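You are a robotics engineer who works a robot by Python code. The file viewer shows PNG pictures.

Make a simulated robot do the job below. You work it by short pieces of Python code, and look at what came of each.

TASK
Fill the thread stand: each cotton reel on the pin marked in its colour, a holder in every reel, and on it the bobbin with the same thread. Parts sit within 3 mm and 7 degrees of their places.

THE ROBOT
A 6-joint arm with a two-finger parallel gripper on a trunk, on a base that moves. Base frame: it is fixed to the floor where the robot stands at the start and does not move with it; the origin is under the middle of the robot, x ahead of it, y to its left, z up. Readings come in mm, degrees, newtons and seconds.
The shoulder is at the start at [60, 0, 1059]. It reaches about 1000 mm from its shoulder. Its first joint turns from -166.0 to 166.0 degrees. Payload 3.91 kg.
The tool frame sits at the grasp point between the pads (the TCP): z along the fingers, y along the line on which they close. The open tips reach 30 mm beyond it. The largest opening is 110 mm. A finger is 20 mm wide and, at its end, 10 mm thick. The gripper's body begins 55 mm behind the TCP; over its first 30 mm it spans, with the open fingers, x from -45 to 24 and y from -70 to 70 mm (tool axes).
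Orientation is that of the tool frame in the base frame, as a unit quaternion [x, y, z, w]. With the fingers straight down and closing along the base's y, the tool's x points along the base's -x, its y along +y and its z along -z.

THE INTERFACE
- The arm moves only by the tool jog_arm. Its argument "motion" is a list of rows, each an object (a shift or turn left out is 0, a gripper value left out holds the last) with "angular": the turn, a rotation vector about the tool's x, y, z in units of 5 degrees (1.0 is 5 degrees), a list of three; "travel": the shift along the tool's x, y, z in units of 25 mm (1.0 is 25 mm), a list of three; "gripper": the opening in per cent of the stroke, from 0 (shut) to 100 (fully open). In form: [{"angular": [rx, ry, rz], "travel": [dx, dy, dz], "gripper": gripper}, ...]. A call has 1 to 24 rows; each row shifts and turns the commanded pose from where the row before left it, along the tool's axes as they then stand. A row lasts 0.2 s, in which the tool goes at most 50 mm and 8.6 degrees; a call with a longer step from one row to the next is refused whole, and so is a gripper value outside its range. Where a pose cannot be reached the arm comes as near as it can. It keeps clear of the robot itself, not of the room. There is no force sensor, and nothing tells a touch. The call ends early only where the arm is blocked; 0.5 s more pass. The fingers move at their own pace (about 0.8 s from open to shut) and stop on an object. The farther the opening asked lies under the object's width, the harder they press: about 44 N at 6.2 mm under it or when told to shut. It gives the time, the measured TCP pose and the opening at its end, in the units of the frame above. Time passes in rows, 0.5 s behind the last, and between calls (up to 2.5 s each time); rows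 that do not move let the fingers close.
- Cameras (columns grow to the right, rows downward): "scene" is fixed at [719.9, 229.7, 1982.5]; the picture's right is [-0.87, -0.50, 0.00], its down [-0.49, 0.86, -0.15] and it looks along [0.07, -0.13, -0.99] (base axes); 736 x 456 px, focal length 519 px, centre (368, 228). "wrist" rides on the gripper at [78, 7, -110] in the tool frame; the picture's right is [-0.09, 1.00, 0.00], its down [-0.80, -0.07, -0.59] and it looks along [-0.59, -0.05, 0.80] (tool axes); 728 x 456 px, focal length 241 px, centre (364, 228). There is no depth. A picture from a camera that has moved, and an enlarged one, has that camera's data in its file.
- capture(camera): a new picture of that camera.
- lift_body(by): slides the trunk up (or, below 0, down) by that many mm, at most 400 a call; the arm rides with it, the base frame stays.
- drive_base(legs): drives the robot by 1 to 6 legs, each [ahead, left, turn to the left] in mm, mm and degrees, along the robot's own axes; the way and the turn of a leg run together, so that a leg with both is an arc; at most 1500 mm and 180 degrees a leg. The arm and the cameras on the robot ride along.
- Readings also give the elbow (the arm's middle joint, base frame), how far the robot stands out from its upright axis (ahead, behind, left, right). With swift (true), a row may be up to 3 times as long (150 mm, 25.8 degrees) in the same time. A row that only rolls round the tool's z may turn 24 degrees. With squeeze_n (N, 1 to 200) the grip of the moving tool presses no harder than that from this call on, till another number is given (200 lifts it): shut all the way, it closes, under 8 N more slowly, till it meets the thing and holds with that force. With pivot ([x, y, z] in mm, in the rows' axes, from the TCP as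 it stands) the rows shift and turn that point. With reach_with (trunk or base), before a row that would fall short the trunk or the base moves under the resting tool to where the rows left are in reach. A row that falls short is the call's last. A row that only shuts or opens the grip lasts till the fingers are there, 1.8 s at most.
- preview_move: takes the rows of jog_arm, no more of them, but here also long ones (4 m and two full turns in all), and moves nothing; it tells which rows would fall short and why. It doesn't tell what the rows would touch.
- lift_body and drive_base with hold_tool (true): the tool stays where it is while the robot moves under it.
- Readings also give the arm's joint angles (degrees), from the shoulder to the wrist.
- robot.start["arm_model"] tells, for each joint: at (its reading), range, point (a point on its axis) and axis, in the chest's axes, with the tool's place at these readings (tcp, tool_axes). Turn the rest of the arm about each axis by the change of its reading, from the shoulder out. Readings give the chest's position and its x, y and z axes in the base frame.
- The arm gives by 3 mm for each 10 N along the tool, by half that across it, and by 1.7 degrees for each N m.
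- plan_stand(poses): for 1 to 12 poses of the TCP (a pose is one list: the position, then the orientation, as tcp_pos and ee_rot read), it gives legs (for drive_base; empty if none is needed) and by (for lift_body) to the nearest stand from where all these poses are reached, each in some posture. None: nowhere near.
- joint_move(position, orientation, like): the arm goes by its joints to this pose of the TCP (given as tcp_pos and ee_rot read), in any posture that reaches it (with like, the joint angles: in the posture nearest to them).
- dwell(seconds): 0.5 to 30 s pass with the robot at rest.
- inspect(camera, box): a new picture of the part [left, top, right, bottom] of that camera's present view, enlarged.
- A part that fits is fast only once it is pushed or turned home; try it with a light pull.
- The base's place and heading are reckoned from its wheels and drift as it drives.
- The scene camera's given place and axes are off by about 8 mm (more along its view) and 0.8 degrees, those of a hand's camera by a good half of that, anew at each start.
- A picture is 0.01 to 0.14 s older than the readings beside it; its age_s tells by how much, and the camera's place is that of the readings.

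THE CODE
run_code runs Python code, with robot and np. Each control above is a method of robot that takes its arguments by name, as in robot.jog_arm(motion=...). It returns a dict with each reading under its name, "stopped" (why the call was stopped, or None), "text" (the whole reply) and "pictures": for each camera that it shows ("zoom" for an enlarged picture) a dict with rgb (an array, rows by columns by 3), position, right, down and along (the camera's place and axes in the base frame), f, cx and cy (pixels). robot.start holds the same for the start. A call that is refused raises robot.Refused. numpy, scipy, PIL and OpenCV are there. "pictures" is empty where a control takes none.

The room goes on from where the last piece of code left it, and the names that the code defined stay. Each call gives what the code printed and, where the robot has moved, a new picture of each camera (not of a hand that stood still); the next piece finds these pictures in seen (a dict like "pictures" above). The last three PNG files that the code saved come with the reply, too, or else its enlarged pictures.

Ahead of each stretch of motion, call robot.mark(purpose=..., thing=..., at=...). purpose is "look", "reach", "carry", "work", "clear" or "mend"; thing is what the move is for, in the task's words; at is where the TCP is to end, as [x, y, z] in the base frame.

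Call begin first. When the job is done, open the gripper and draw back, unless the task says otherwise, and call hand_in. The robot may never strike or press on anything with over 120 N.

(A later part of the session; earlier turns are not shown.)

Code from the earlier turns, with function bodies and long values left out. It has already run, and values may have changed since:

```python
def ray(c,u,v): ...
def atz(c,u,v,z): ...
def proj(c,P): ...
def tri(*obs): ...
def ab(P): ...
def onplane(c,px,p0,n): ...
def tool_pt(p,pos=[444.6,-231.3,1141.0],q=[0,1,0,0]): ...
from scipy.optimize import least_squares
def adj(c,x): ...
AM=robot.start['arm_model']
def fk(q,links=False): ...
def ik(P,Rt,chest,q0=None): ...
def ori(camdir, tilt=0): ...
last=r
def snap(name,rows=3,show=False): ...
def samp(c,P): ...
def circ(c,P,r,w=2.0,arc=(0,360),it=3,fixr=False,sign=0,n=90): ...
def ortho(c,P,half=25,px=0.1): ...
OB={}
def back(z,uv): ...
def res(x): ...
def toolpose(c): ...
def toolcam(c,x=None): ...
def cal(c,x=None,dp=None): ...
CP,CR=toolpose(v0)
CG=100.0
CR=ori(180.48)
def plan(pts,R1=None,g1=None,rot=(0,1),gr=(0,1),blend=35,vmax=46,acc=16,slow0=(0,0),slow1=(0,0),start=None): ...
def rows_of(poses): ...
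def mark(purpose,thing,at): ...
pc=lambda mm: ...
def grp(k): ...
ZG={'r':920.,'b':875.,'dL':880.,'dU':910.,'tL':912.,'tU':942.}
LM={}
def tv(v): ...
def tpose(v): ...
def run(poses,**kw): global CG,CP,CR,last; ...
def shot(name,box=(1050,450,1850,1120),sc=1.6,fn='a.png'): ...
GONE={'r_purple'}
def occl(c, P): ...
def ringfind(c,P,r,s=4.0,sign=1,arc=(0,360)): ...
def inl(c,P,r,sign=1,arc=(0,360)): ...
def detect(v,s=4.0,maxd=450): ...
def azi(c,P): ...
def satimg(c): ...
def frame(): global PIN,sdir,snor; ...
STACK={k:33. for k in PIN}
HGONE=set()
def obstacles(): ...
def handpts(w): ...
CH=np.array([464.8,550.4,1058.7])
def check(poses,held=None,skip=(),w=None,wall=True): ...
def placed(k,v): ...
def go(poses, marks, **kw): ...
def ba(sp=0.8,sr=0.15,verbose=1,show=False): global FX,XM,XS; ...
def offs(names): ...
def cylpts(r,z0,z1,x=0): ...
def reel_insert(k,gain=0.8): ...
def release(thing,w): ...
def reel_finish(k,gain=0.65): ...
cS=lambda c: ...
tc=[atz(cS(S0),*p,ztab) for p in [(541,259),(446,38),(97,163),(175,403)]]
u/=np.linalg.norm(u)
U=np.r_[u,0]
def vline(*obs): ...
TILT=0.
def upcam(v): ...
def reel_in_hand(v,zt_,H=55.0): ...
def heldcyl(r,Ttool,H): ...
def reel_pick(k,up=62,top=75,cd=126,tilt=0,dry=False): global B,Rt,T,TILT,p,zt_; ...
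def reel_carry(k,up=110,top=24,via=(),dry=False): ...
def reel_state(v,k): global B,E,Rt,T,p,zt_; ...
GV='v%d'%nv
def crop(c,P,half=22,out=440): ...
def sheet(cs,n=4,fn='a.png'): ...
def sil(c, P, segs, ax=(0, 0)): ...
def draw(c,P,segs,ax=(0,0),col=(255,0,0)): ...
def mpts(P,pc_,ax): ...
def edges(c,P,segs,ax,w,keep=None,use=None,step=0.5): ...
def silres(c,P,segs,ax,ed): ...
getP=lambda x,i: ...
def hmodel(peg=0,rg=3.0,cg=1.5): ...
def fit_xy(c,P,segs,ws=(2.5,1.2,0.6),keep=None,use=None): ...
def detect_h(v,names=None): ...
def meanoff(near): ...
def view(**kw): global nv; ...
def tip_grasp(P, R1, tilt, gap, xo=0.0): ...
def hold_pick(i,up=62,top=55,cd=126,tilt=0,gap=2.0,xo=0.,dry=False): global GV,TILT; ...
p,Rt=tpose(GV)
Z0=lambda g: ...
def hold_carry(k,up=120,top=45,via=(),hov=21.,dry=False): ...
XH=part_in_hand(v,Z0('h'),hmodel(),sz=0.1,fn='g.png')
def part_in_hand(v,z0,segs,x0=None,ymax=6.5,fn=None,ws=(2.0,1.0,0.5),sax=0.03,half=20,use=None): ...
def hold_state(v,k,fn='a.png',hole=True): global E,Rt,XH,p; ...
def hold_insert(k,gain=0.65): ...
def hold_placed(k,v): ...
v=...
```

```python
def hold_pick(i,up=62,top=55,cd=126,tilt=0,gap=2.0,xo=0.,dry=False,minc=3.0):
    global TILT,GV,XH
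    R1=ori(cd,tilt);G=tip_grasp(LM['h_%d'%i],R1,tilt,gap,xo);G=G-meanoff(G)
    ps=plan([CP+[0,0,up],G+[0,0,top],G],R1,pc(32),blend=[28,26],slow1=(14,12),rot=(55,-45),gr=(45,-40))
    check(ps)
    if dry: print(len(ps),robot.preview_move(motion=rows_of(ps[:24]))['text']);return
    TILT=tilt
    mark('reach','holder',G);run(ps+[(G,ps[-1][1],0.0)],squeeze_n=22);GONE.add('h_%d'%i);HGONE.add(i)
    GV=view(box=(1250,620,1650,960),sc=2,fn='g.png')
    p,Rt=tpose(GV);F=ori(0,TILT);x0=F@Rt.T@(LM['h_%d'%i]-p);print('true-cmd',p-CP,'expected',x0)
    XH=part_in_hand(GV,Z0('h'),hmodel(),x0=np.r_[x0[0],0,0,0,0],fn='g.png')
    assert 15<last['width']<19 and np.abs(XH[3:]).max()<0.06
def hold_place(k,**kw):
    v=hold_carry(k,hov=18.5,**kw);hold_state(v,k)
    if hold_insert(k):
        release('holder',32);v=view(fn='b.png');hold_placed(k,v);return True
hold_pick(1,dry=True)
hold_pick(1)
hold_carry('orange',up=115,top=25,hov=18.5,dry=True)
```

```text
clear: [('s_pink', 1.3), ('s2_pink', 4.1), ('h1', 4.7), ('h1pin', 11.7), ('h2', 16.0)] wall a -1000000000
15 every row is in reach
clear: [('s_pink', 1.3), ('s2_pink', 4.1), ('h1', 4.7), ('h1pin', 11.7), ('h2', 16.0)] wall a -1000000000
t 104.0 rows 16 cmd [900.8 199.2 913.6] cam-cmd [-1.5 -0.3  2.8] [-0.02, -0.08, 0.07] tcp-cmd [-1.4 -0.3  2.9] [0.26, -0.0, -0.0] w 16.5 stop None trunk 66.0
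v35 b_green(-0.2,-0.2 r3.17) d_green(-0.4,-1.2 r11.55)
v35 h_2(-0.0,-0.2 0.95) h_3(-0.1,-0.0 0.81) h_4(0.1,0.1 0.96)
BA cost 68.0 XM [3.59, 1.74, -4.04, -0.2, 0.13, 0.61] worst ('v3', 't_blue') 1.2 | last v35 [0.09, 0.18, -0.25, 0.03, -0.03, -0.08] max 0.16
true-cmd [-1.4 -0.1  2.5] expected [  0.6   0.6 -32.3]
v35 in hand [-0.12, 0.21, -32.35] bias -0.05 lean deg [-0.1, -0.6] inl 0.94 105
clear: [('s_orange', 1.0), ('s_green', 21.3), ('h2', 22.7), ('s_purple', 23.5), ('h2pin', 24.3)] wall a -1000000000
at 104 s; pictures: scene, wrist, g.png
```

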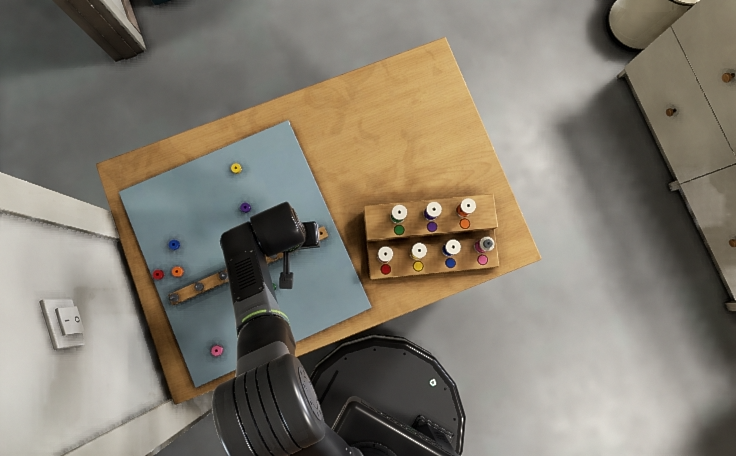

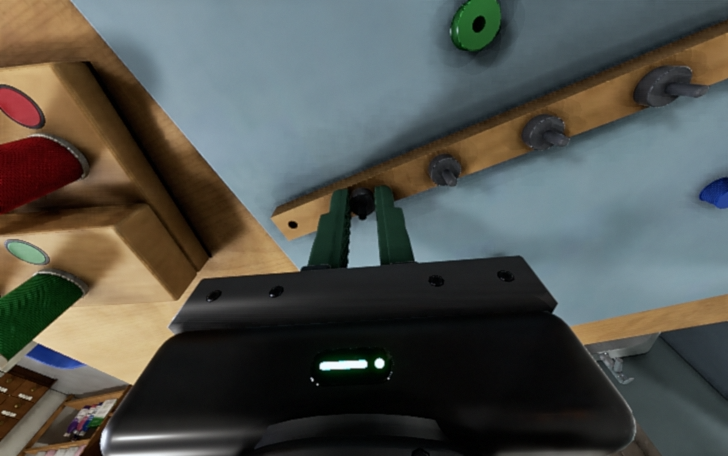

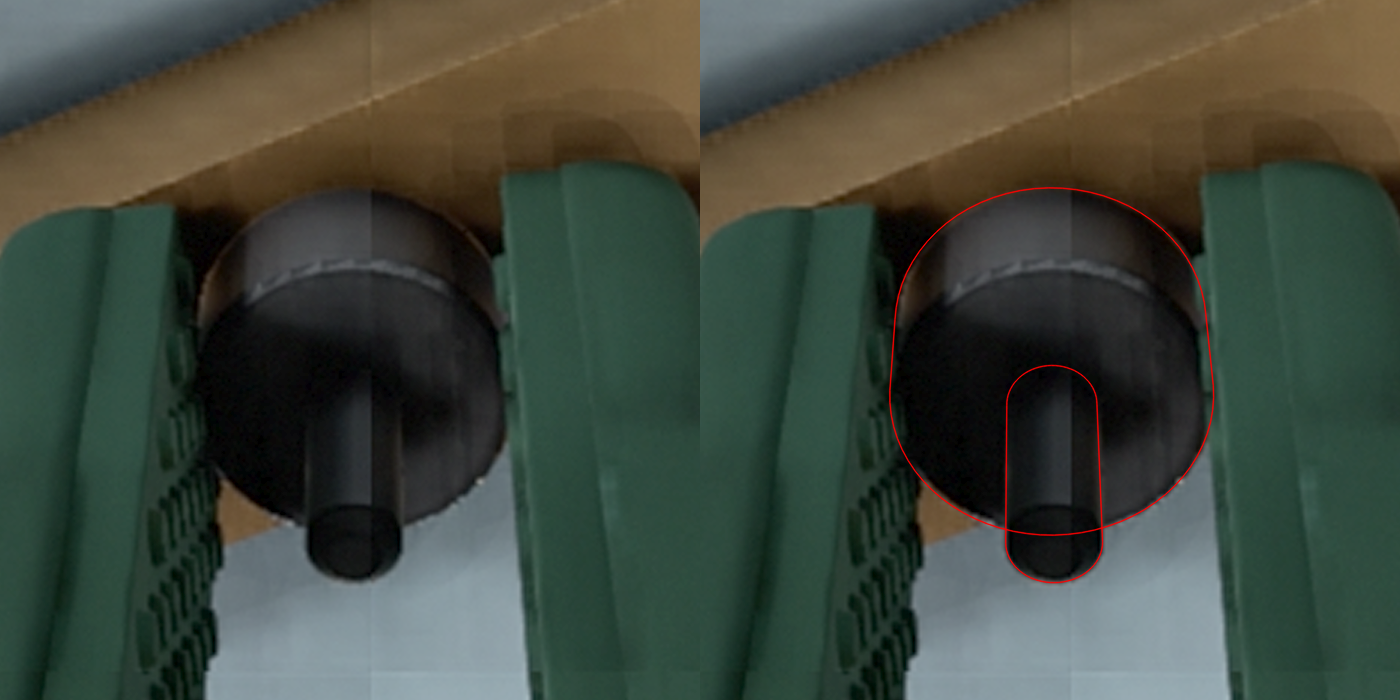

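```python
hold_place('orange',up=115,top=25)
```

```text
clear: [('s_orange', 1.0), ('s_green', 21.3), ('h2', 22.7), ('s_purple', 23.5), ('h2pin', 24.3)] wall a -1000000000
t 107.2 rows 14 cmd [ 627.8  -36.  1015.1] cam-cmd [-3.3 -1.1  0.9] [0.09, -0.08, 0.03] tcp-cmd [-3.  -1.3  3.3] [0.31, 0.1, 0.15] w 16.4 stop None trunk 66.0
v36 d_green(-1.5,-0.3 r11.32) d_orange(-0.8,0.3 r11.31) d_pink(-0.3,-0.0 r11.33) d_purple(-1.1,0.0 r11.30) R_purple(-1.5,0.2 r3.56) R_green(-1.9,-0.2 r3.57) R_blue(-0.8,-0.2 r3.58) R_yellow(-1.2,-0.4 r3.60) R_red(-1.6,-0.7 r3.60)
v36 H_pink(-0.3,0.2 0.80)
BA cost 70.7 XM [3.59, 1.74, -4.05, -0.2, 0.13, 0.61] worst ('v3', 't_blue') 1.2 | last v36 [0.64, 0.06, 1.41, -0.02, 0.02, 0.0] max 0.26
v36 in hand [-0.12, -0.15, -32.34] bias -0.08 lean deg [-0.5, 0.1] inl 0.88 107
bore seen - map [-0.03, -0.01, 0.0]
peg-bore, base height [-0.17, -0.3, 18.4] base [-0.14, -0.42, 18.4] true-cmd [-2.6 -1.   2.3]
t 108.6 rows 5 cmd [627.9 -35.8 996.4] cam-cmd [-0.9 -1.5  2.1] [0.12, 0.01, 0.03] tcp-cmd [-1.8 -1.7  3.5] [0.31, 0.1, 0.15] w 16.4 stop None trunk 66.0
v37 d_green(0.6,-0.5 r11.34) d_orange(1.1,-0.2 r11.34) d_purple(0.8,-0.4 r11.34) R_purple(0.7,-0.2 r3.58) R_green(0.4,-0.5 r3.59) R_blue(1.1,-0.5 r3.61) R_yellow(0.8,-0.6 r3.62) R_red(0.5,-0.8 r3.61)
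v37 H_pink(1.3,-0.3 0.85)
BA cost 72.8 XM [3.58, 1.73, -4.02, -0.2, 0.13, 0.6] worst ('v3', 't_blue') 1.2 | last v37 [-1.12, 0.34, 0.71, 0.03, -0.01, 0.01] max 0.14
v37 in hand [-0.2, 0.0, -32.37] bias -0.1 lean deg [-0.4, -0.2] inl 0.9 105
peg-bore, base height [0.29, -0.36, 0.2] base [0.39, -0.45, 0.2] true-cmd [-2.1 -1.2  2.8]
seated True
t 109.3 rows 1 cmd [627.9 -35.8 996.4] cam-cmd [-0.6 -1.2  2.5] [0.18, 0.0, 0.03] tcp-cmd [-1.5 -1.3  3.8] [0.31, 0.1, 0.15] w 32.5 stop None trunk 66.0
v38 d_green(0.8,-0.5 r11.35) d_orange(1.2,-0.3 r11.35) d_purple(1.0,-0.4 r11.34) R_purple(0.9,-0.3 r3.59) R_green(0.6,-0.5 r3.59) R_blue(1.2,-0.5 r3.61) R_yellow(1.0,-0.6 r3.62) R_red(0.7,-0.8 r3.62)
v38 H_pink(1.4,-0.3 0.84)
BA cost 74.9 XM [3.56, 1.72, -4.0, -0.2, 0.13, 0.6] worst ('v3', 't_blue') 1.2 | last v38 [-1.2, 0.36, 0.59, 0.03, -0.0, 0.01] max 0.16
holder on orange [0.55, 0.16, 0.0] inl 0.85 130
at 109 s; pictures: scene, wrist, a.png, b.png
```

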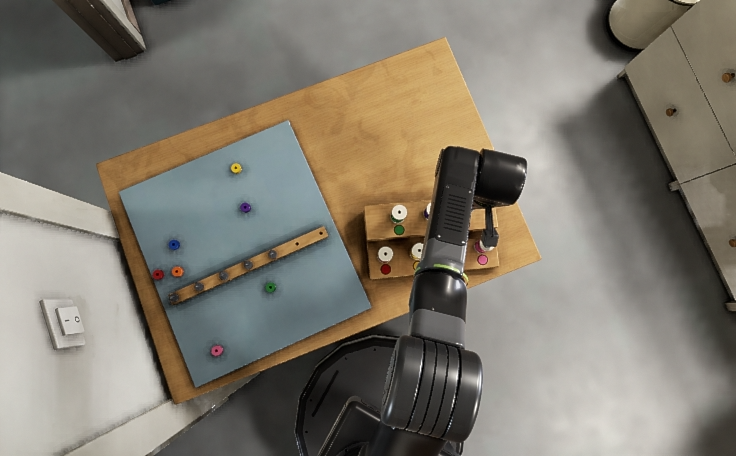

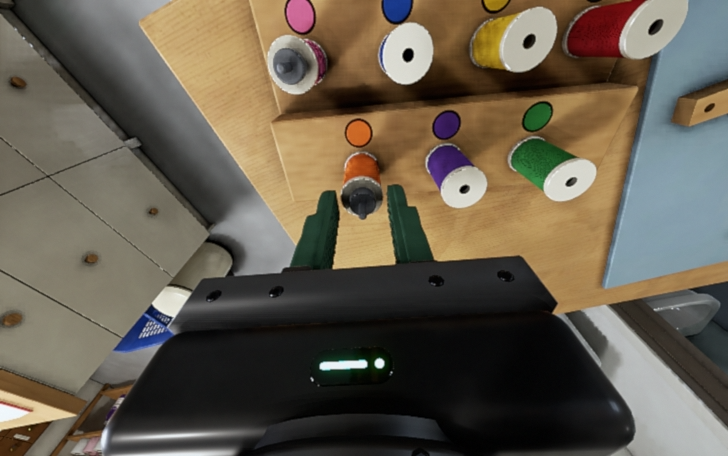

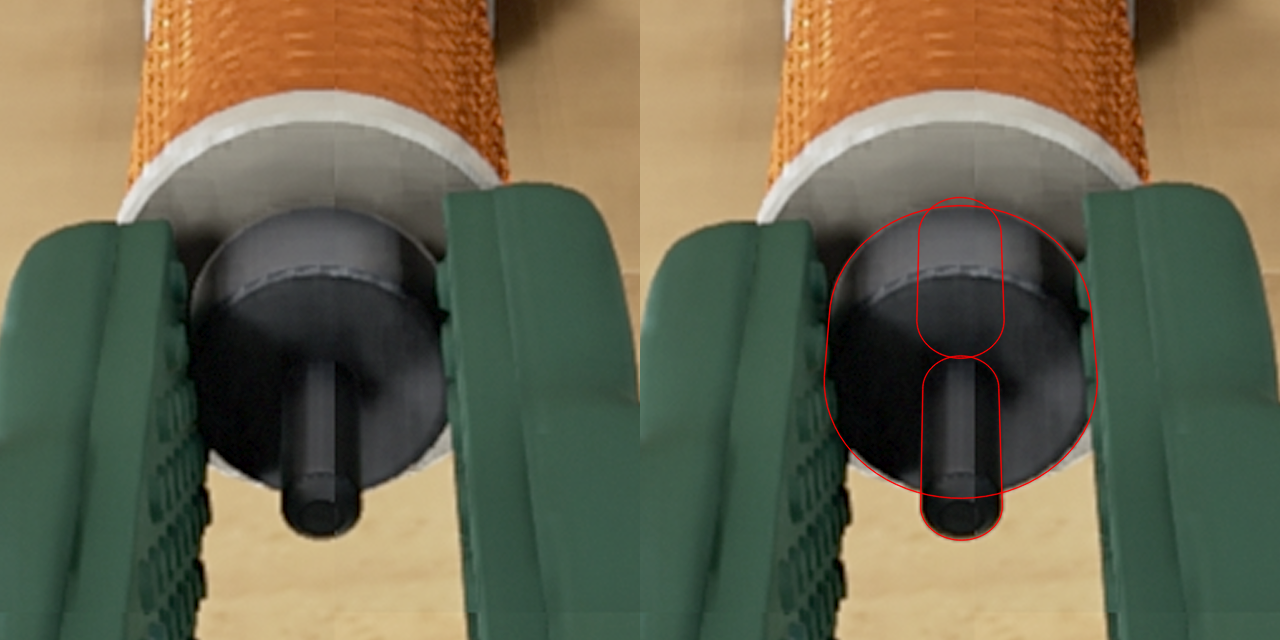

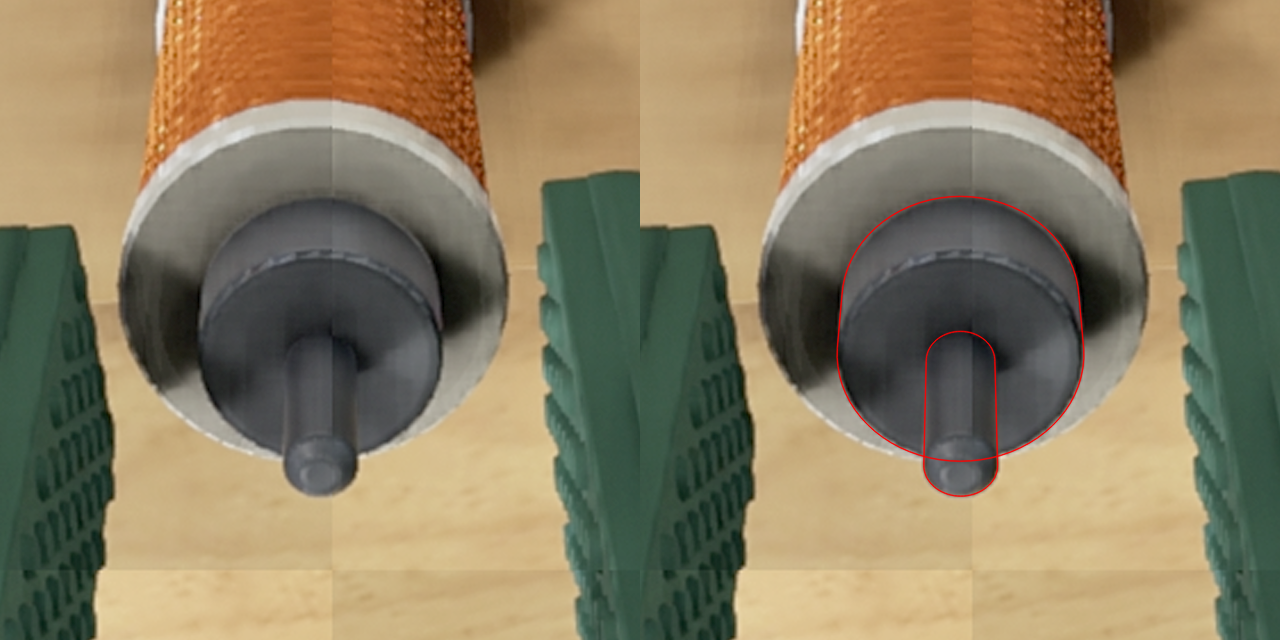

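```python
def check(poses,held=None,skip=(),w=None,wall=True):
    O={k:o for k,o in obstacles().items() if k not in skip};A=np.array(list(O.values()));best={};pp,Rp,gp=CP,CR,CG;wa=0;q=np.array(last['joint angles']);off=meanoff(CP)
    for P,Rn,g in poses:
        for t in(0.33,0.66,1):
            L=handpts(w or (gp+(g-gp)*t)*1.1)
            if held is not None: L=np.vstack([L,held])
            X=off+pp+(P-pp)*t+L@Rn.T
            dr=np.hypot(X[:,None,0]-A[:,0],X[:,None,1]-A[:,1])-A[:,2];dz=X[:,None,2]-A[:,3]
            d=np.where((dr>0)&(dz>0),np.hypot(dr,dz),np.maximum(dr,dz)).min(0)
            for k,x in zip(O,d): best[k]=min(best.get(k,1e9),x)
        if wall and ab(P)[0]>600:
            q,e=ik(P,Rn,CH,q);_,_,Ls=fk(q,True);R5,t5=Ls[3];axw=R5@np.array(AM['axis'][5]);wc=P-Rn[:,2]*205
            s_=axw@U;wa=max(wa,ab(wc)[0]+max(102*s_,-65*s_)+48*np.sqrt(1-s_**2),((X[:,:2]-tc[0][:2])@u).max())
            if e>0.5: print('ik',e)
        pp,Rp,gp=P,Rn,g
    S=sorted(best.items(),key=lambda t:t[1]);print('clear:',[(k,round(float(x),1)) for k,x in S[:6]],'wall a',round(wa))
    ends=[np.array(CP[:2]),poses[-1][0][:2]]
    bad=[k for k,x in S if x<(1.0 if min(np.linalg.norm(np.array(O[k][:2])-e) for e in ends)<20 else 9)]
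    if GUARD: assert not bad and wa<822,(bad,wa)
GUARD=True
hold_pick(2,up=58)
hold_place('blue',up=100,top=38)
```

```text
clear: [('s_orange', 5.1), ('s2_orange', 5.3), ('h2', 6.2), ('h2pin', 13.2), ('h3', 18.9), ('h3pin', 19.4)] wall a 0
t 114.5 rows 16 cmd [933.6 244.6 913.4] cam-cmd [-1.9 -0.6  2.2] [0.02, 0.06, -0.05] tcp-cmd [-1.  -0.9  2.8] [0.05, 0.1, 0.15] w 16.6 stop None trunk 66.0
v39 b_blue(-1.2,-0.5 r3.10) b_green(-0.7,-0.3 r3.14) b_orange(-1.1,-0.6 r3.12)
v39 h_3(-0.9,-0.2 0.92) h_4(-1.1,-0.5 0.92) h_5(-0.9,-0.6 0.97)
BA cost 76.0 XM [3.58, 1.73, -4.0, -0.2, 0.13, 0.6] worst ('v3', 't_blue') 1.2 | last v39 [0.69, 0.26, 0.43, -0.0, 0.01, 0.05] max 0.15
true-cmd [-1.2 -0.4  2.6] expected [  0.6   0.5 -32.3]
v39 in hand [0.91, 0.24, -32.32] bias -0.04 lean deg [0.1, -0.8] inl 0.9 104
clear: [('s_blue', 3.2), ('h3', 24.9), ('h3pin', 25.5), ('s_red', 37.5), ('s2_pink', 38.2), ('s_yellow', 39.1)] wall a 0
t 118.7 rows 15 cmd [611.9  46.9 985. ] cam-cmd [-1.5 -0.1  1.9] [-0.04, 0.02, 0.01] tcp-cmd [-1.9 -1.3  2.7] [0.05, 0.1, 0.15] w 16.6 stop None trunk 66.0
v40 d_blue(0.1,1.1 r11.36) d_green(-0.1,1.1 r11.34) d_pink(0.2,1.1 r11.39) d_red(-0.1,0.9 r11.37) d_yellow(0.0,1.0 r11.36) R_yellow(-0.0,1.1 r3.58) R_red(-0.2,1.0 r3.59)
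v40 H_pink(0.2,1.2 0.88)
BA cost 77.2 XM [3.6, 1.73, -4.03, -0.2, 0.13, 0.6] worst ('v3', 't_blue') 1.2 | last v40 [-0.2, -1.01, 0.35, 0.02, -0.02, 0.01] max 0.15
v40 in hand [0.87, 0.0, -32.28] bias -0.09 lean deg [0.3, -0.2] inl 0.81 105
bore seen - map [0.0, 0.01, 0.0]
peg-bore, base height [0.62, -0.47, 18.23] base [0.6, -0.38, 18.23] true-cmd [-1.7 -1.1  2.3]
t 120.0 rows 5 cmd [611.5  47.2 966.5] cam-cmd [-1.4 -1.1  3.5] [-0.1, -0.06, 0.04] tcp-cmd [-0.9 -1.1  2.6] [0.05, 0.1, 0.15] w 16.6 stop None trunk 66.0
v41 d_blue(-0.0,-1.0 r11.42) d_green(0.5,-1.0 r11.43) d_pink(-0.2,-1.2 r11.45) d_red(0.3,-0.8 r11.43) d_yellow(0.1,-0.9 r11.42) R_yellow(0.3,-0.9 r3.62) R_red(0.5,-0.7 r3.62)
v41 H_pink(-0.2,-1.3 0.92)
BA cost 78.7 XM [3.59, 1.73, -4.02, -0.2, 0.13, 0.6] worst ('v3', 't_blue') 1.2 | last v41 [0.15, 0.73, -0.64, 0.08, 0.04, -0.01] max 0.24
v41 in hand [0.83, 0.02, -32.29] bias -0.1 lean deg [0.3, -0.2] inl 0.91 105
peg-bore, base height [0.67, 0.48, 0.27] base [0.66, 0.56, 0.27] true-cmd [-1.3 -0.4  2.9]
seated True
t 120.8 rows 1 cmd [611.5  47.2 966.5] cam-cmd [-2.3  0.6  2.7] [-0.06, -0.04, 0.01] tcp-cmd [-2.6 -0.3  1.7] [0.05, 0.1, 0.15] w 32.5 stop None trunk 66.0
v42 d_blue(-0.5,0.9 r11.40) d_green(-0.1,0.9 r11.41) d_pink(-0.6,0.8 r11.44) d_red(-0.3,1.0 r11.41) d_yellow(-0.4,1.0 r11.40) R_yellow(-0.3,1.0 r3.61) R_red(-0.1,1.1 r3.62)
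v42 H_pink(-0.6,0.7 0.93)
BA cost 80.9 XM [3.59, 1.73, -4.04, -0.2, 0.13, 0.6] worst ('v3', 't_blue') 1.2 | last v42 [0.5, -1.05, -0.42, 0.05, 0.0, 0.01] max 0.3
holder on blue [0.15, 0.72, 0.0] inl 0.88 130
at 121 s; pictures: scene, wrist, g.png, a.png, b.png
```

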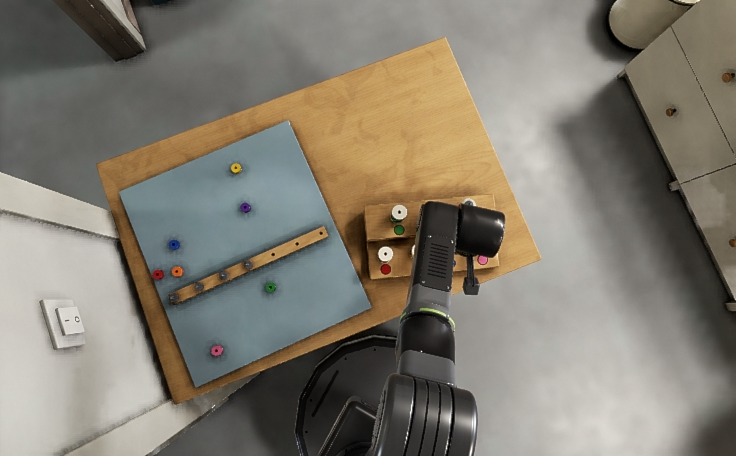

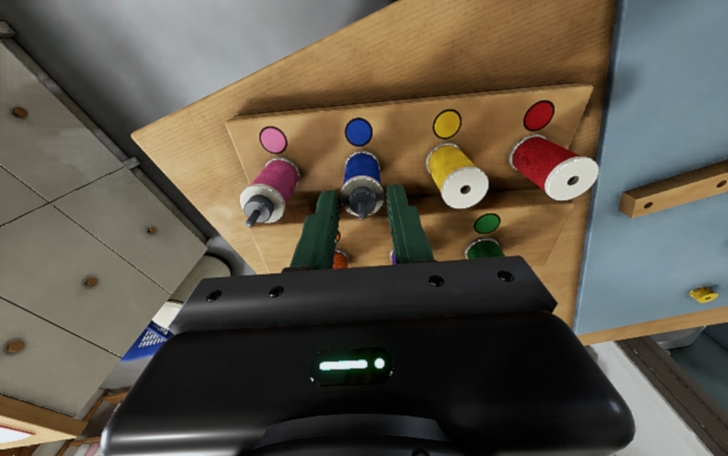

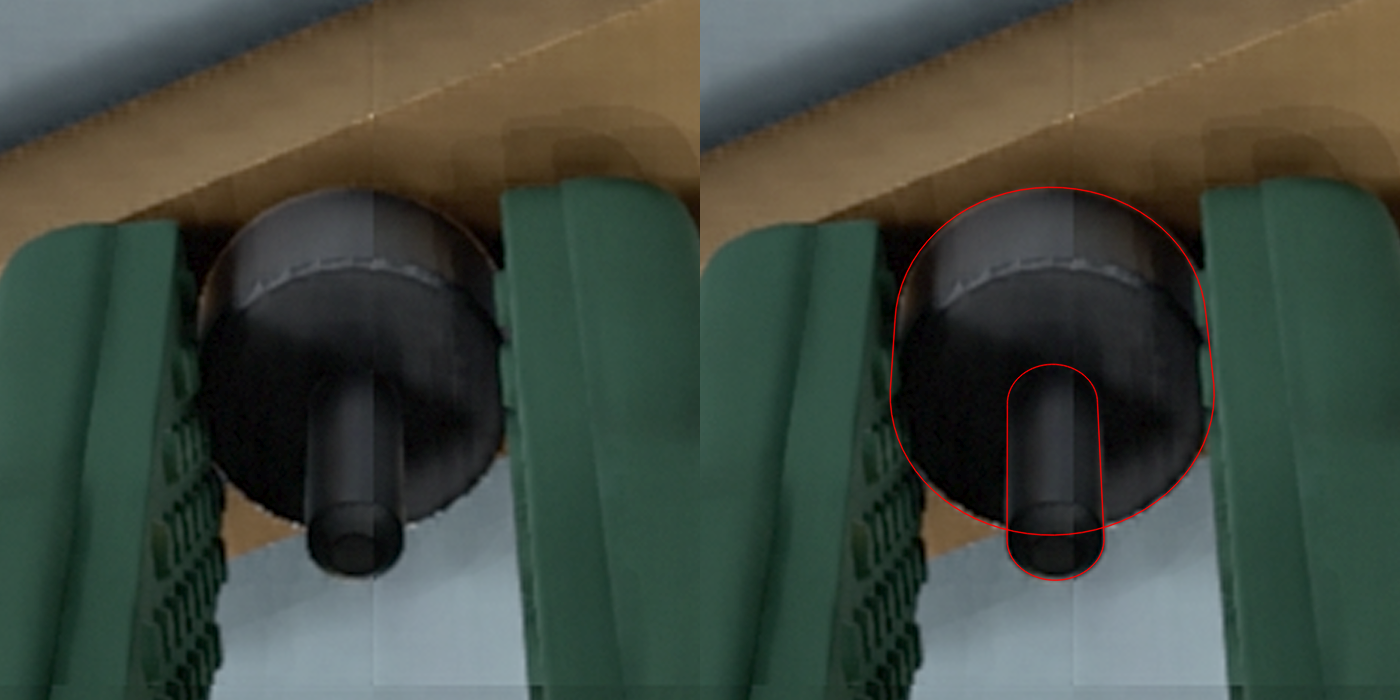

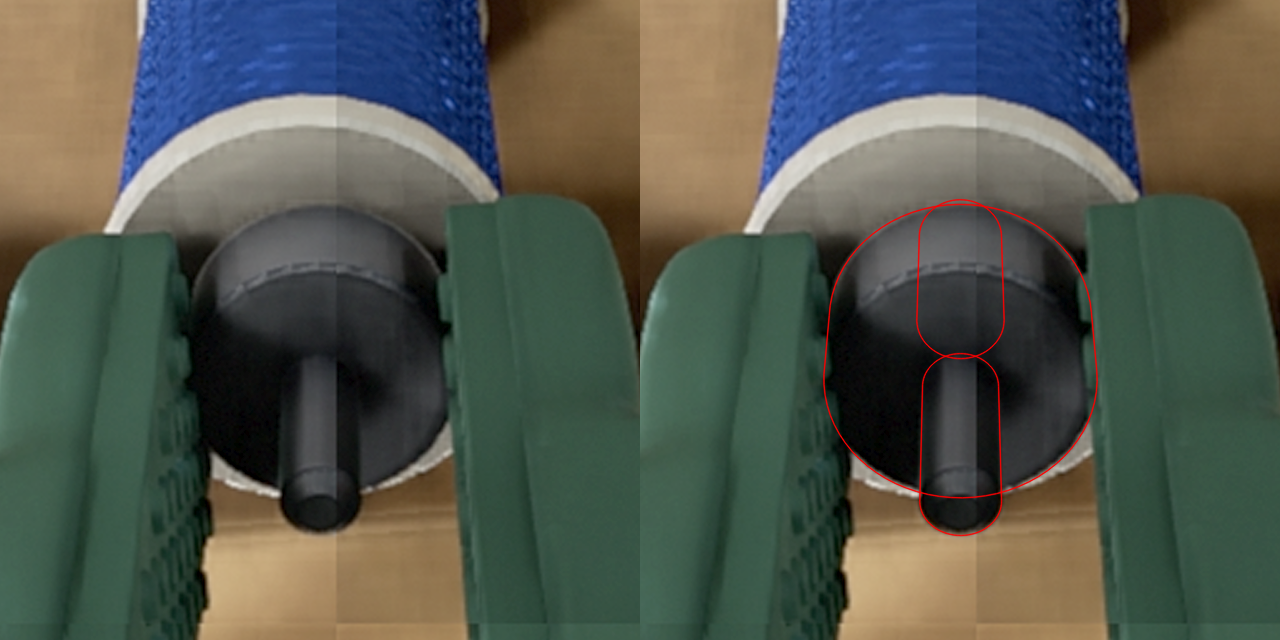

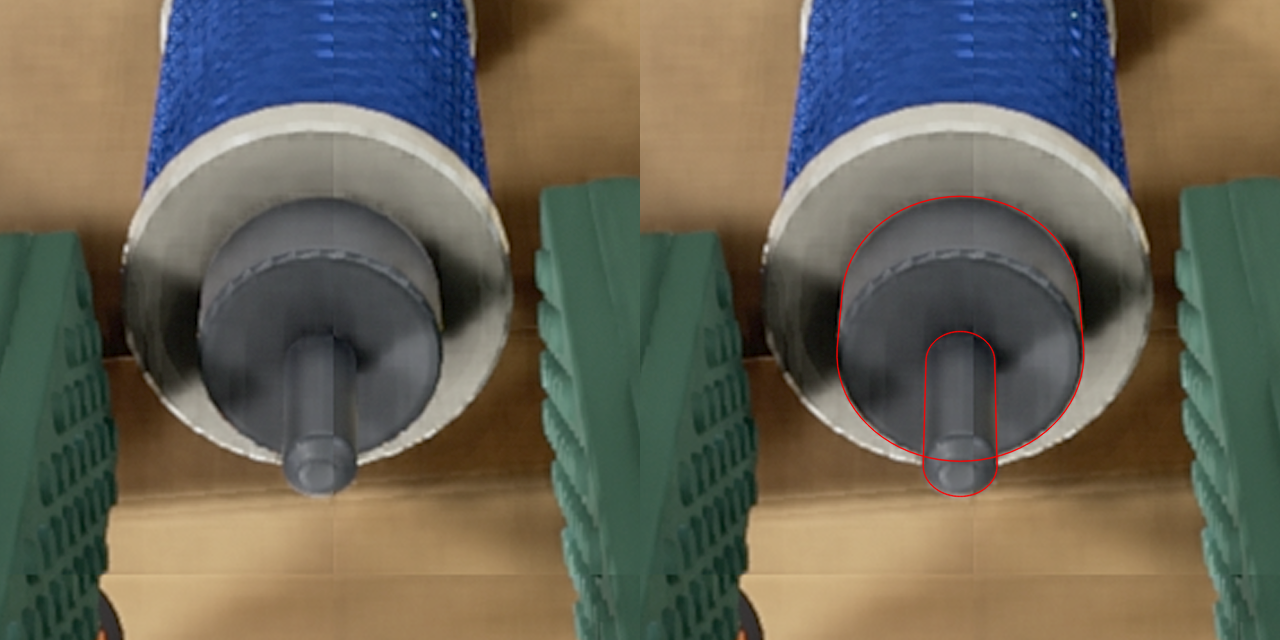

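```python
hold_pick(3,up=60)
hold_place('purple',up=110,top=25)
```

```text
clear: [('s_blue', 5.1), ('s2_blue', 5.5), ('h3', 6.2), ('h3pin', 13.2), ('h4', 18.8), ('h4pin', 19.4)] wall a 0
t 126.1 rows 16 cmd [966.2 289.9 913.4] cam-cmd [-1.6  0.1  3.2] [-0.18, 0.12, 0.03] tcp-cmd [-0.9  0.4  2.6] [0.0, 0.26, 0.25] w 16.6 stop None trunk 66.0
v43 b_blue(0.8,-0.0 r3.13) b_green(-0.3,-0.3 r3.15) b_orange(0.5,0.1 r3.14) b_red(0.7,0.3 r3.15)
v43 h_4(0.0,-0.1 0.93) h_5(0.2,0.2 0.81) h_6(0.3,0.3 0.90)
BA cost 81.6 XM [3.58, 1.73, -4.02, -0.2, 0.13, 0.6] worst ('v3', 't_blue') 1.2 | last v43 [0.23, 0.04, -0.57, 0.0, 0.04, -0.04] max 0.23
true-cmd [-1.3  0.1  2.6] expected [ -0.1   0.4 -32.3]
v43 in hand [0.78, -0.0, -32.3] bias -0.06 lean deg [-0.1, -0.3] inl 0.9 105
clear: [('s_purple', 3.3), ('h4', 25.0), ('s_green', 25.2), ('h4pin', 25.5), ('b_green', 38.1), ('s2_orange', 38.1)] wall a 0
t 130.2 rows 15 cmd [ 684.7    4.4 1015. ] cam-cmd [-1.  -0.5  1.9] [-0.1, 0.05, -0.08] tcp-cmd [-1.5 -1.2  2.7] [-0.05, 0.15, -0.0] w 16.6 stop None trunk 66.0
v44 d_green(-0.1,0.8 r11.33) d_orange(0.4,1.4 r11.35) d_pink(0.8,1.3 r11.35) d_purple(0.2,1.1 r11.32) R_green(-0.3,0.9 r3.57) R_yellow(0.2,0.8 r3.59) R_red(-0.0,0.5 r3.60)
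v44 H_pink(0.8,1.4 0.79) H_blue(0.6,1.1 0.83)
BA cost 83.4 XM [3.59, 1.73, -4.04, -0.2, 0.13, 0.6] worst ('v3', 't_blue') 1.2 | last v44 [-0.19, -0.75, 1.08, -0.03, 0.03, 0.09] max 0.24
v44 in hand [0.65, -0.07, -32.29] bias -0.11 lean deg [0.7, 0.0] inl 0.82 102
bore seen - map [-0.0, -0.01, 0.0]
peg-bore, base height [0.9, -0.95, 18.96] base [0.82, -0.8, 18.96] true-cmd [-1.2 -1.2  3. ]
t 131.5 rows 5 cmd [684.1   5.  995.7] cam-cmd [-3.  -0.8  4.2] [-0.2, 0.18, -0.06] tcp-cmd [-1.3 -0.9  1.4] [-0.05, 0.15, -0.0] w 16.6 stop None trunk 66.0
v45 d_green(-1.3,-0.2 r11.43) d_orange(-1.9,-0.4 r11.49) d_pink(-2.3,-0.1 r11.48) d_purple(-1.6,-0.3 r11.44) R_green(-1.1,-0.3 r3.62) R_yellow(-1.5,0.0 r3.64) R_red(-1.2,0.1 r3.65)
v45 H_pink(-2.4,-0.4 0.88) H_orange(-1.8,-0.8 0.97) H_blue(-1.8,-0.1 0.87)
BA cost 88.6 XM [3.6, 1.72, -4.05, -0.2, 0.13, 0.6] worst ('v3', 't_blue') 1.2 | last v45 [1.59, 0.01, -0.94, 0.04, -0.1, 0.08] max 0.43
v45 in hand [0.62, -0.08, -32.28] bias -0.12 lean deg [0.8, -0.0] inl 0.93 102
peg-bore, base height [0.1, 0.05, -0.02] base [0.02, 0.23, -0.02] true-cmd [-1.4 -0.8  3.3]
seated True
t 132.3 rows 1 cmd [684.1   5.  995.7] cam-cmd [-2.8 -1.3  2.3] [0.01, 0.11, 0.08] tcp-cmd [-2.2 -2.   1.6] [-0.05, 0.15, -0.0] w 32.4 stop None trunk 66.0
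v46 d_green(-0.9,-0.1 r11.38) d_orange(-0.7,-0.2 r11.42) d_pink(-0.8,-0.3 r11.42) d_purple(-0.8,-0.1 r11.38) R_green(-0.8,-0.1 r3.60) R_yellow(-0.8,-0.2 r3.62) R_red(-0.9,-0.1 r3.63)
v46 H_pink(-0.7,-0.4 0.88) H_orange(-0.6,-0.2 0.93) H_blue(-0.8,-0.3 0.82)
BA cost 90.3 XM [3.6, 1.73, -4.06, -0.21, 0.13, 0.6] worst ('v3', 't_blue') 1.2 | last v46 [0.67, 0.16, 0.04, -0.03, -0.04, -0.07] max 0.16
holder on purple [-0.47, 0.19, 0.0] inl 0.86 130
at 132 s; pictures: scene, wrist, g.png, a.png, b.png
```

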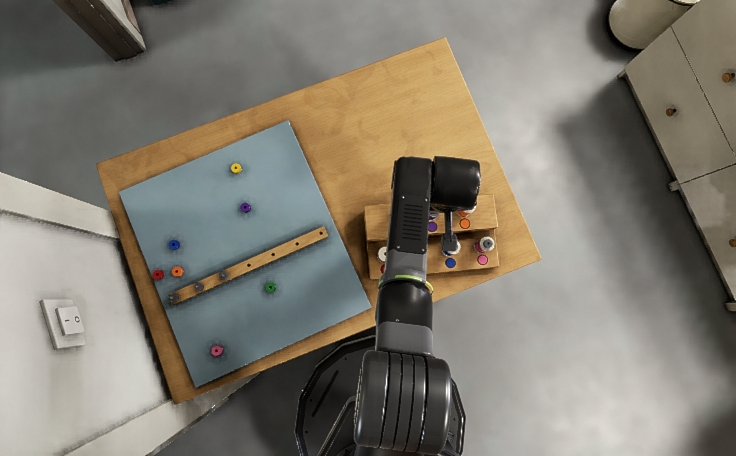

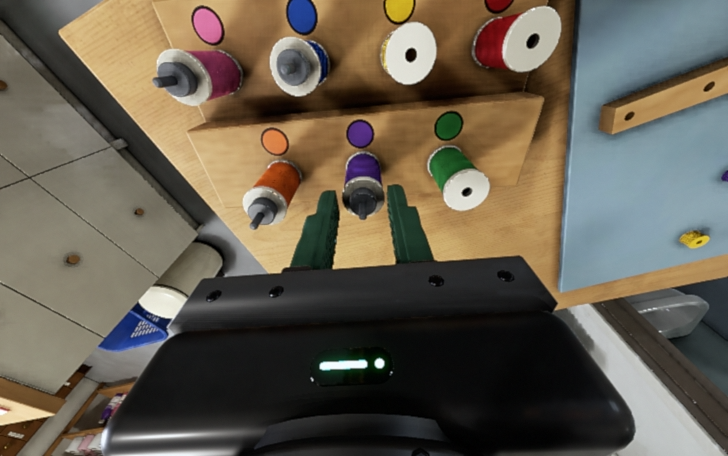

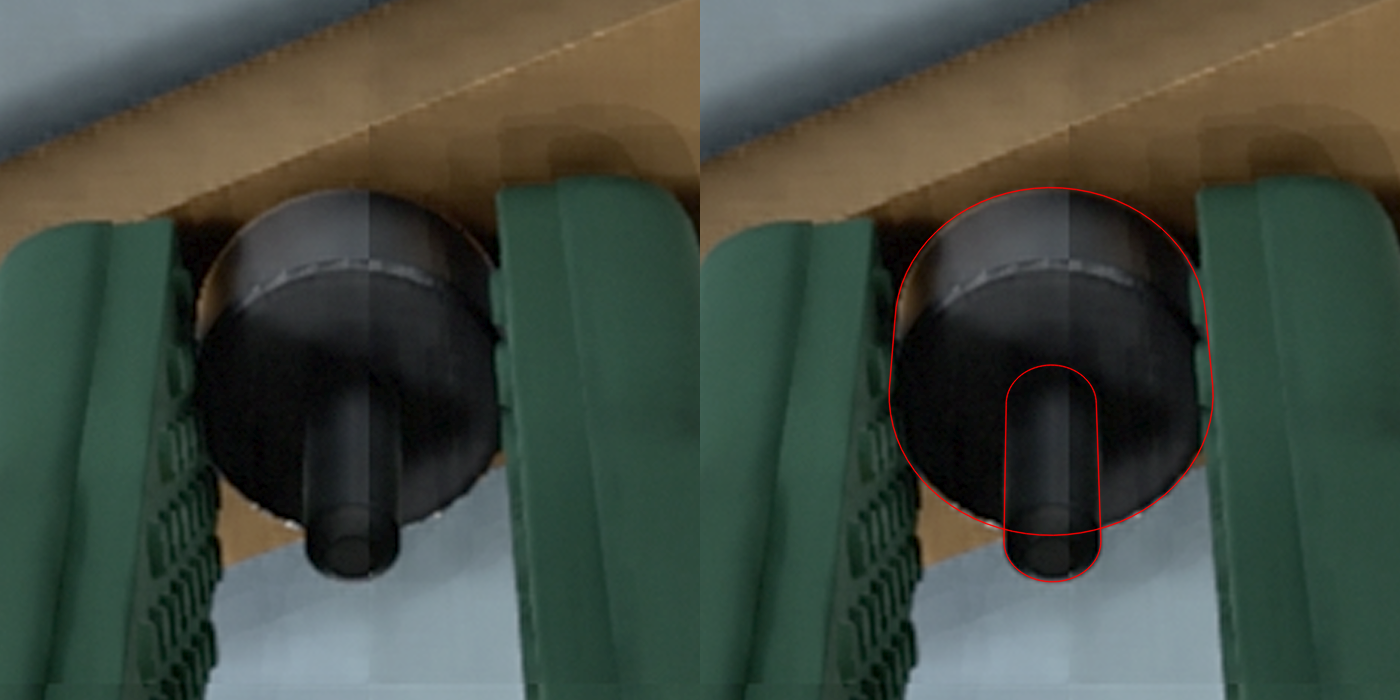

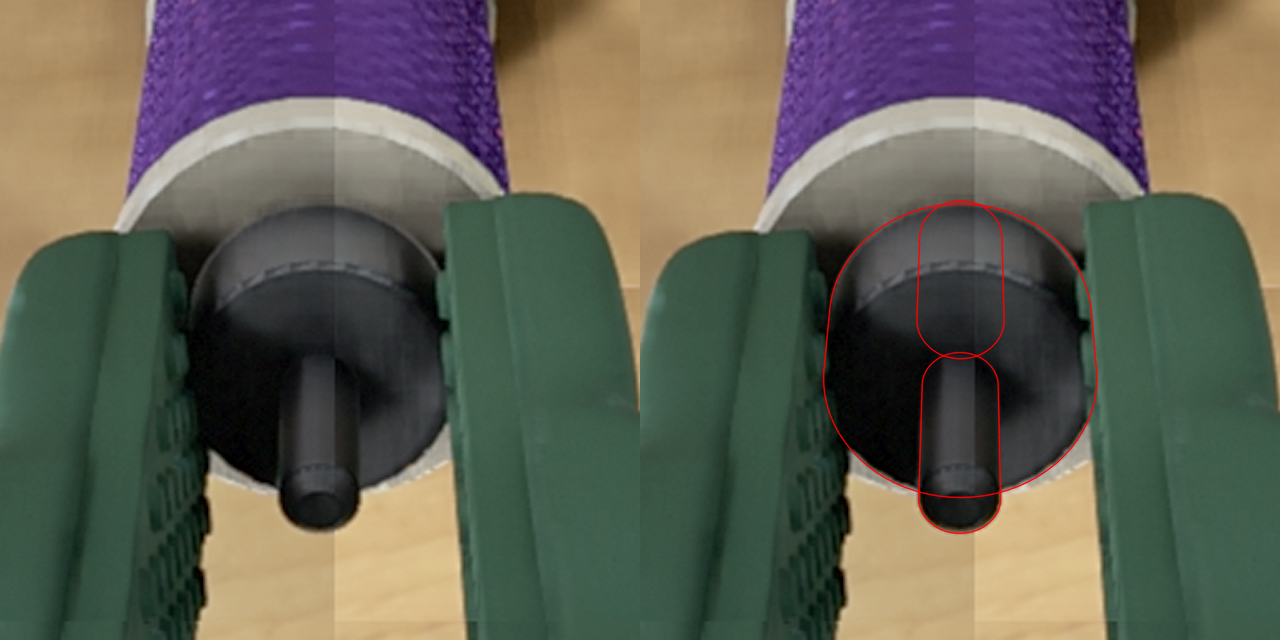

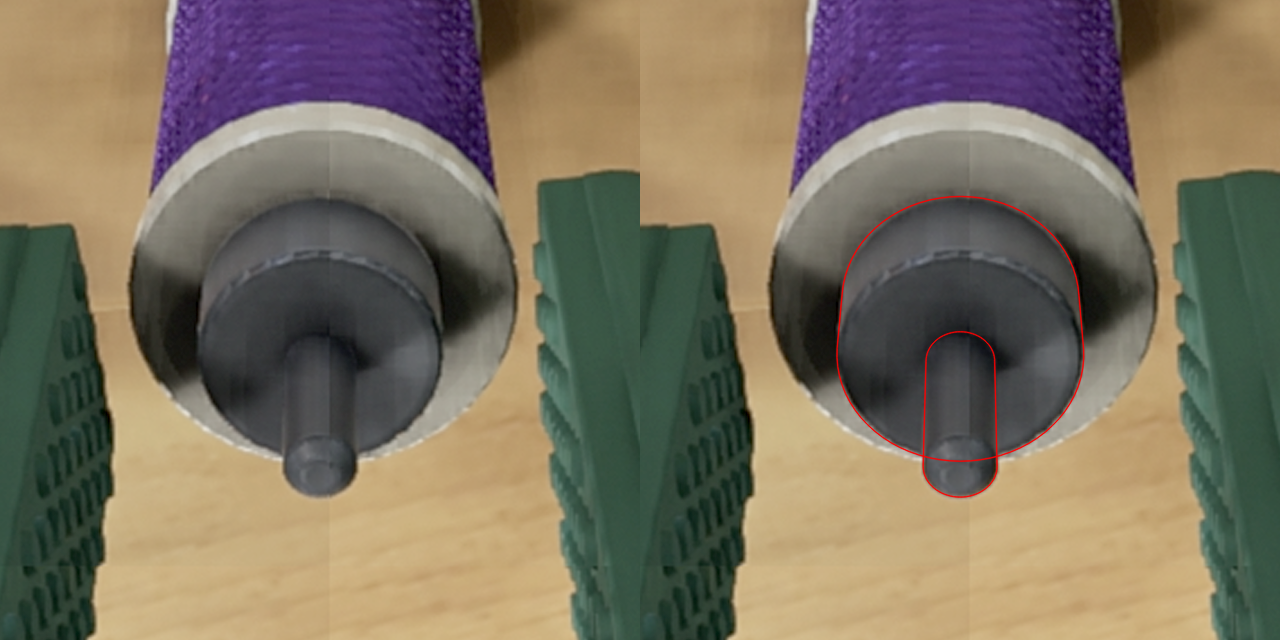

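```python
hold_pick(4,up=58)
if hold_place('yellow',up=90,top=35):
    GUARD=False
    for i,cd,tl in((5,126,0),(5,180,10),(5,200,12),(6,215,20),(6,231,18),(6,231,22)):
        print(i,cd,tl);hold_pick(i,cd=cd,tilt=tl,gap=1.6,xo=2.,dry=True)
    GUARD=True
```

```text
clear: [('s_purple', 4.4), ('s2_purple', 5.7), ('h4', 6.1), ('h4pin', 13.1), ('h5', 18.9), ('h5pin', 19.5)] wall a 768
t 137.5 rows 17 cmd [999.1 335.2 913.3] cam-cmd [-1.5  1.8  3. ] [-0.27, -0.2, -0.04] tcp-cmd [-2.5  2.1  2.2] [-0.15, -0.05, -0.0] w 16.5 stop None trunk 66.0
v47 b_green(1.0,1.1 r3.12) b_orange(1.2,1.1 r3.12) b_red(1.3,1.1 r3.14)
v47 h_5(1.0,1.2 0.93) h_6(1.1,1.2 0.88)
BA cost 93.5 XM [3.6, 1.72, -4.07, -0.2, 0.13, 0.6] worst ('v3', 't_blue') 1.2 | last v47 [-0.87, -1.04, -0.13, -0.03, 0.07, -0.02] max 0.26
true-cmd [-2.3  0.8  2.8] expected [ -1.   -0.1 -32.4]
v47 in hand [-1.12, -0.06, -32.39] bias -0.01 lean deg [-0.2, 0.1] inl 0.87 106
clear: [('s_yellow', 3.4), ('h5', 25.1), ('h5pin', 25.5), ('s_red', 35.0), ('s2_blue', 38.2), ('s_blue', 42.0)] wall a 768
t 141.6 rows 15 cmd [667.2  89.5 985. ] cam-cmd [-3.5 -0.2  3.6] [-0.23, -0.07, -0.0] tcp-cmd [-2.6 -1.9  3.5] [-0.05, 0.15, 0.1] w 16.5 stop None trunk 66.0
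v48 d_blue(-0.9,0.7 r11.40) d_orange(-1.0,0.7 r11.48) d_pink(-0.9,0.8 r11.43) d_red(-0.9,0.7 r11.38) d_yellow(-0.9,0.7 r11.38) R_red(-0.9,0.7 r3.60)
v48 H_pink(-1.1,0.9 0.93)
BA cost 95.5 XM [3.55, 1.72, -4.01, -0.2, 0.14, 0.6] worst ('v3', 't_blue') 1.2 | last v48 [0.96, -0.8, -0.02, 0.05, 0.03, 0.04] max 0.34
v48 in hand [-1.36, -0.13, -32.48] bias -0.06 lean deg [0.0, 0.3] inl 0.82 107
bore seen - map [-0.02, -0.03, 0.0]
peg-bore, base height [-0.45, -0.51, 19.44] base [-0.52, -0.5, 19.44] true-cmd [-2.5 -1.   3.6]
t 143.1 rows 5 cmd [667.5  89.8 965.3] cam-cmd [-2.6  0.5  3.6] [-0.22, 0.01, 0.06] tcp-cmd [-2.8 -0.6  2.3] [-0.05, 0.15, 0.1] w 16.5 stop None trunk 66.0
v49 d_blue(-0.5,0.2 r11.44) d_orange(-0.5,-0.0 r11.52) d_pink(-0.6,0.1 r11.47) d_red(-0.3,0.5 r11.41) d_yellow(-0.4,0.4 r11.42) R_red(-0.2,0.5 r3.61)
v49 H_pink(-0.7,-0.1 0.85)
BA cost 97.3 XM [3.55, 1.72, -4.03, -0.2, 0.14, 0.6] worst ('v3', 't_blue') 1.2 | last v49 [0.43, -0.57, -0.46, 0.04, -0.01, -0.03] max 0.2
v49 in hand [-1.37, -0.04, -32.47] bias -0.05 lean deg [0.0, 0.0] inl 0.94 106
peg-bore, base height [0.09, 0.67, -0.76] base [0.09, 0.71, -0.76] true-cmd [-2.1 -0.   3.1]
seated True
t 143.9 rows 1 cmd [667.5  89.8 965.3] cam-cmd [-2.9  0.5  4. ] [-0.16, 0.02, 0.06] tcp-cmd [-3.1 -0.7  2.7] [-0.05, 0.15, 0.1] w 32.6 stop None trunk 66.0
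v50 d_blue(-0.4,0.3 r11.44) d_orange(-0.4,-0.0 r11.52) d_pink(-0.5,0.1 r11.47) d_red(-0.2,0.5 r11.41) d_yellow(-0.3,0.4 r11.41) R_red(-0.1,0.5 r3.61)
v50 H_pink(-0.6,-0.0 0.90)
BA cost 98.9 XM [3.56, 1.72, -4.04, -0.21, 0.14, 0.6] worst ('v3', 't_blue') 1.3 | last v50 [0.35, -0.6, -0.47, 0.04, -0.0, -0.03] max 0.21
holder on yellow [-0.44, 1.04, 0.0] inl 0.86 131
5 126 0
clear: [('s_yellow', 4.3), ('s2_yellow', 5.3), ('h5', 6.4), ('h5pin', 13.4), ('h6', 19.1), ('h6pin', 20.3)] wall a 823
16 every row is in reach
5 180 10
clear: [('s_yellow', 4.3), ('s2_yellow', 5.3), ('h5', 6.0), ('h5pin', 12.9), ('h6', 19.5), ('h6pin', 25.2)] wall a 799
16 every row is in reach
5 200 12
clear: [('s_yellow', 4.4), ('s2_yellow', 5.3), ('h5', 6.0), ('h5pin', 12.9), ('h6', 25.9), ('s2_blue', 27.2)] wall a 783
16 every row is in reach
6 215 20
clear: [('s_yellow', 4.3), ('s2_yellow', 5.3), ('h6', 6.0), ('h6pin', 12.9), ('b_orange', 19.8), ('s2_blue', 27.2)] wall a 807
18 every row is in reach
6 231 18
clear: [('s_yellow', 4.2), ('s2_yellow', 5.3), ('h6', 6.1), ('h6pin', 13.0), ('b_orange', 18.7), ('s2_blue', 27.2)] wall a 809
20 every row is in reach
6 231 22
clear: [('s_yellow', 4.2), ('s2_yellow', 5.3), ('h6', 6.1), ('h6pin', 13.1), ('b_orange', 18.8), ('s2_blue', 27.2)] wall a 797
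20 every row is in reach
at 144 s; pictures: scene, wrist, g.png, a.png, b.png
```

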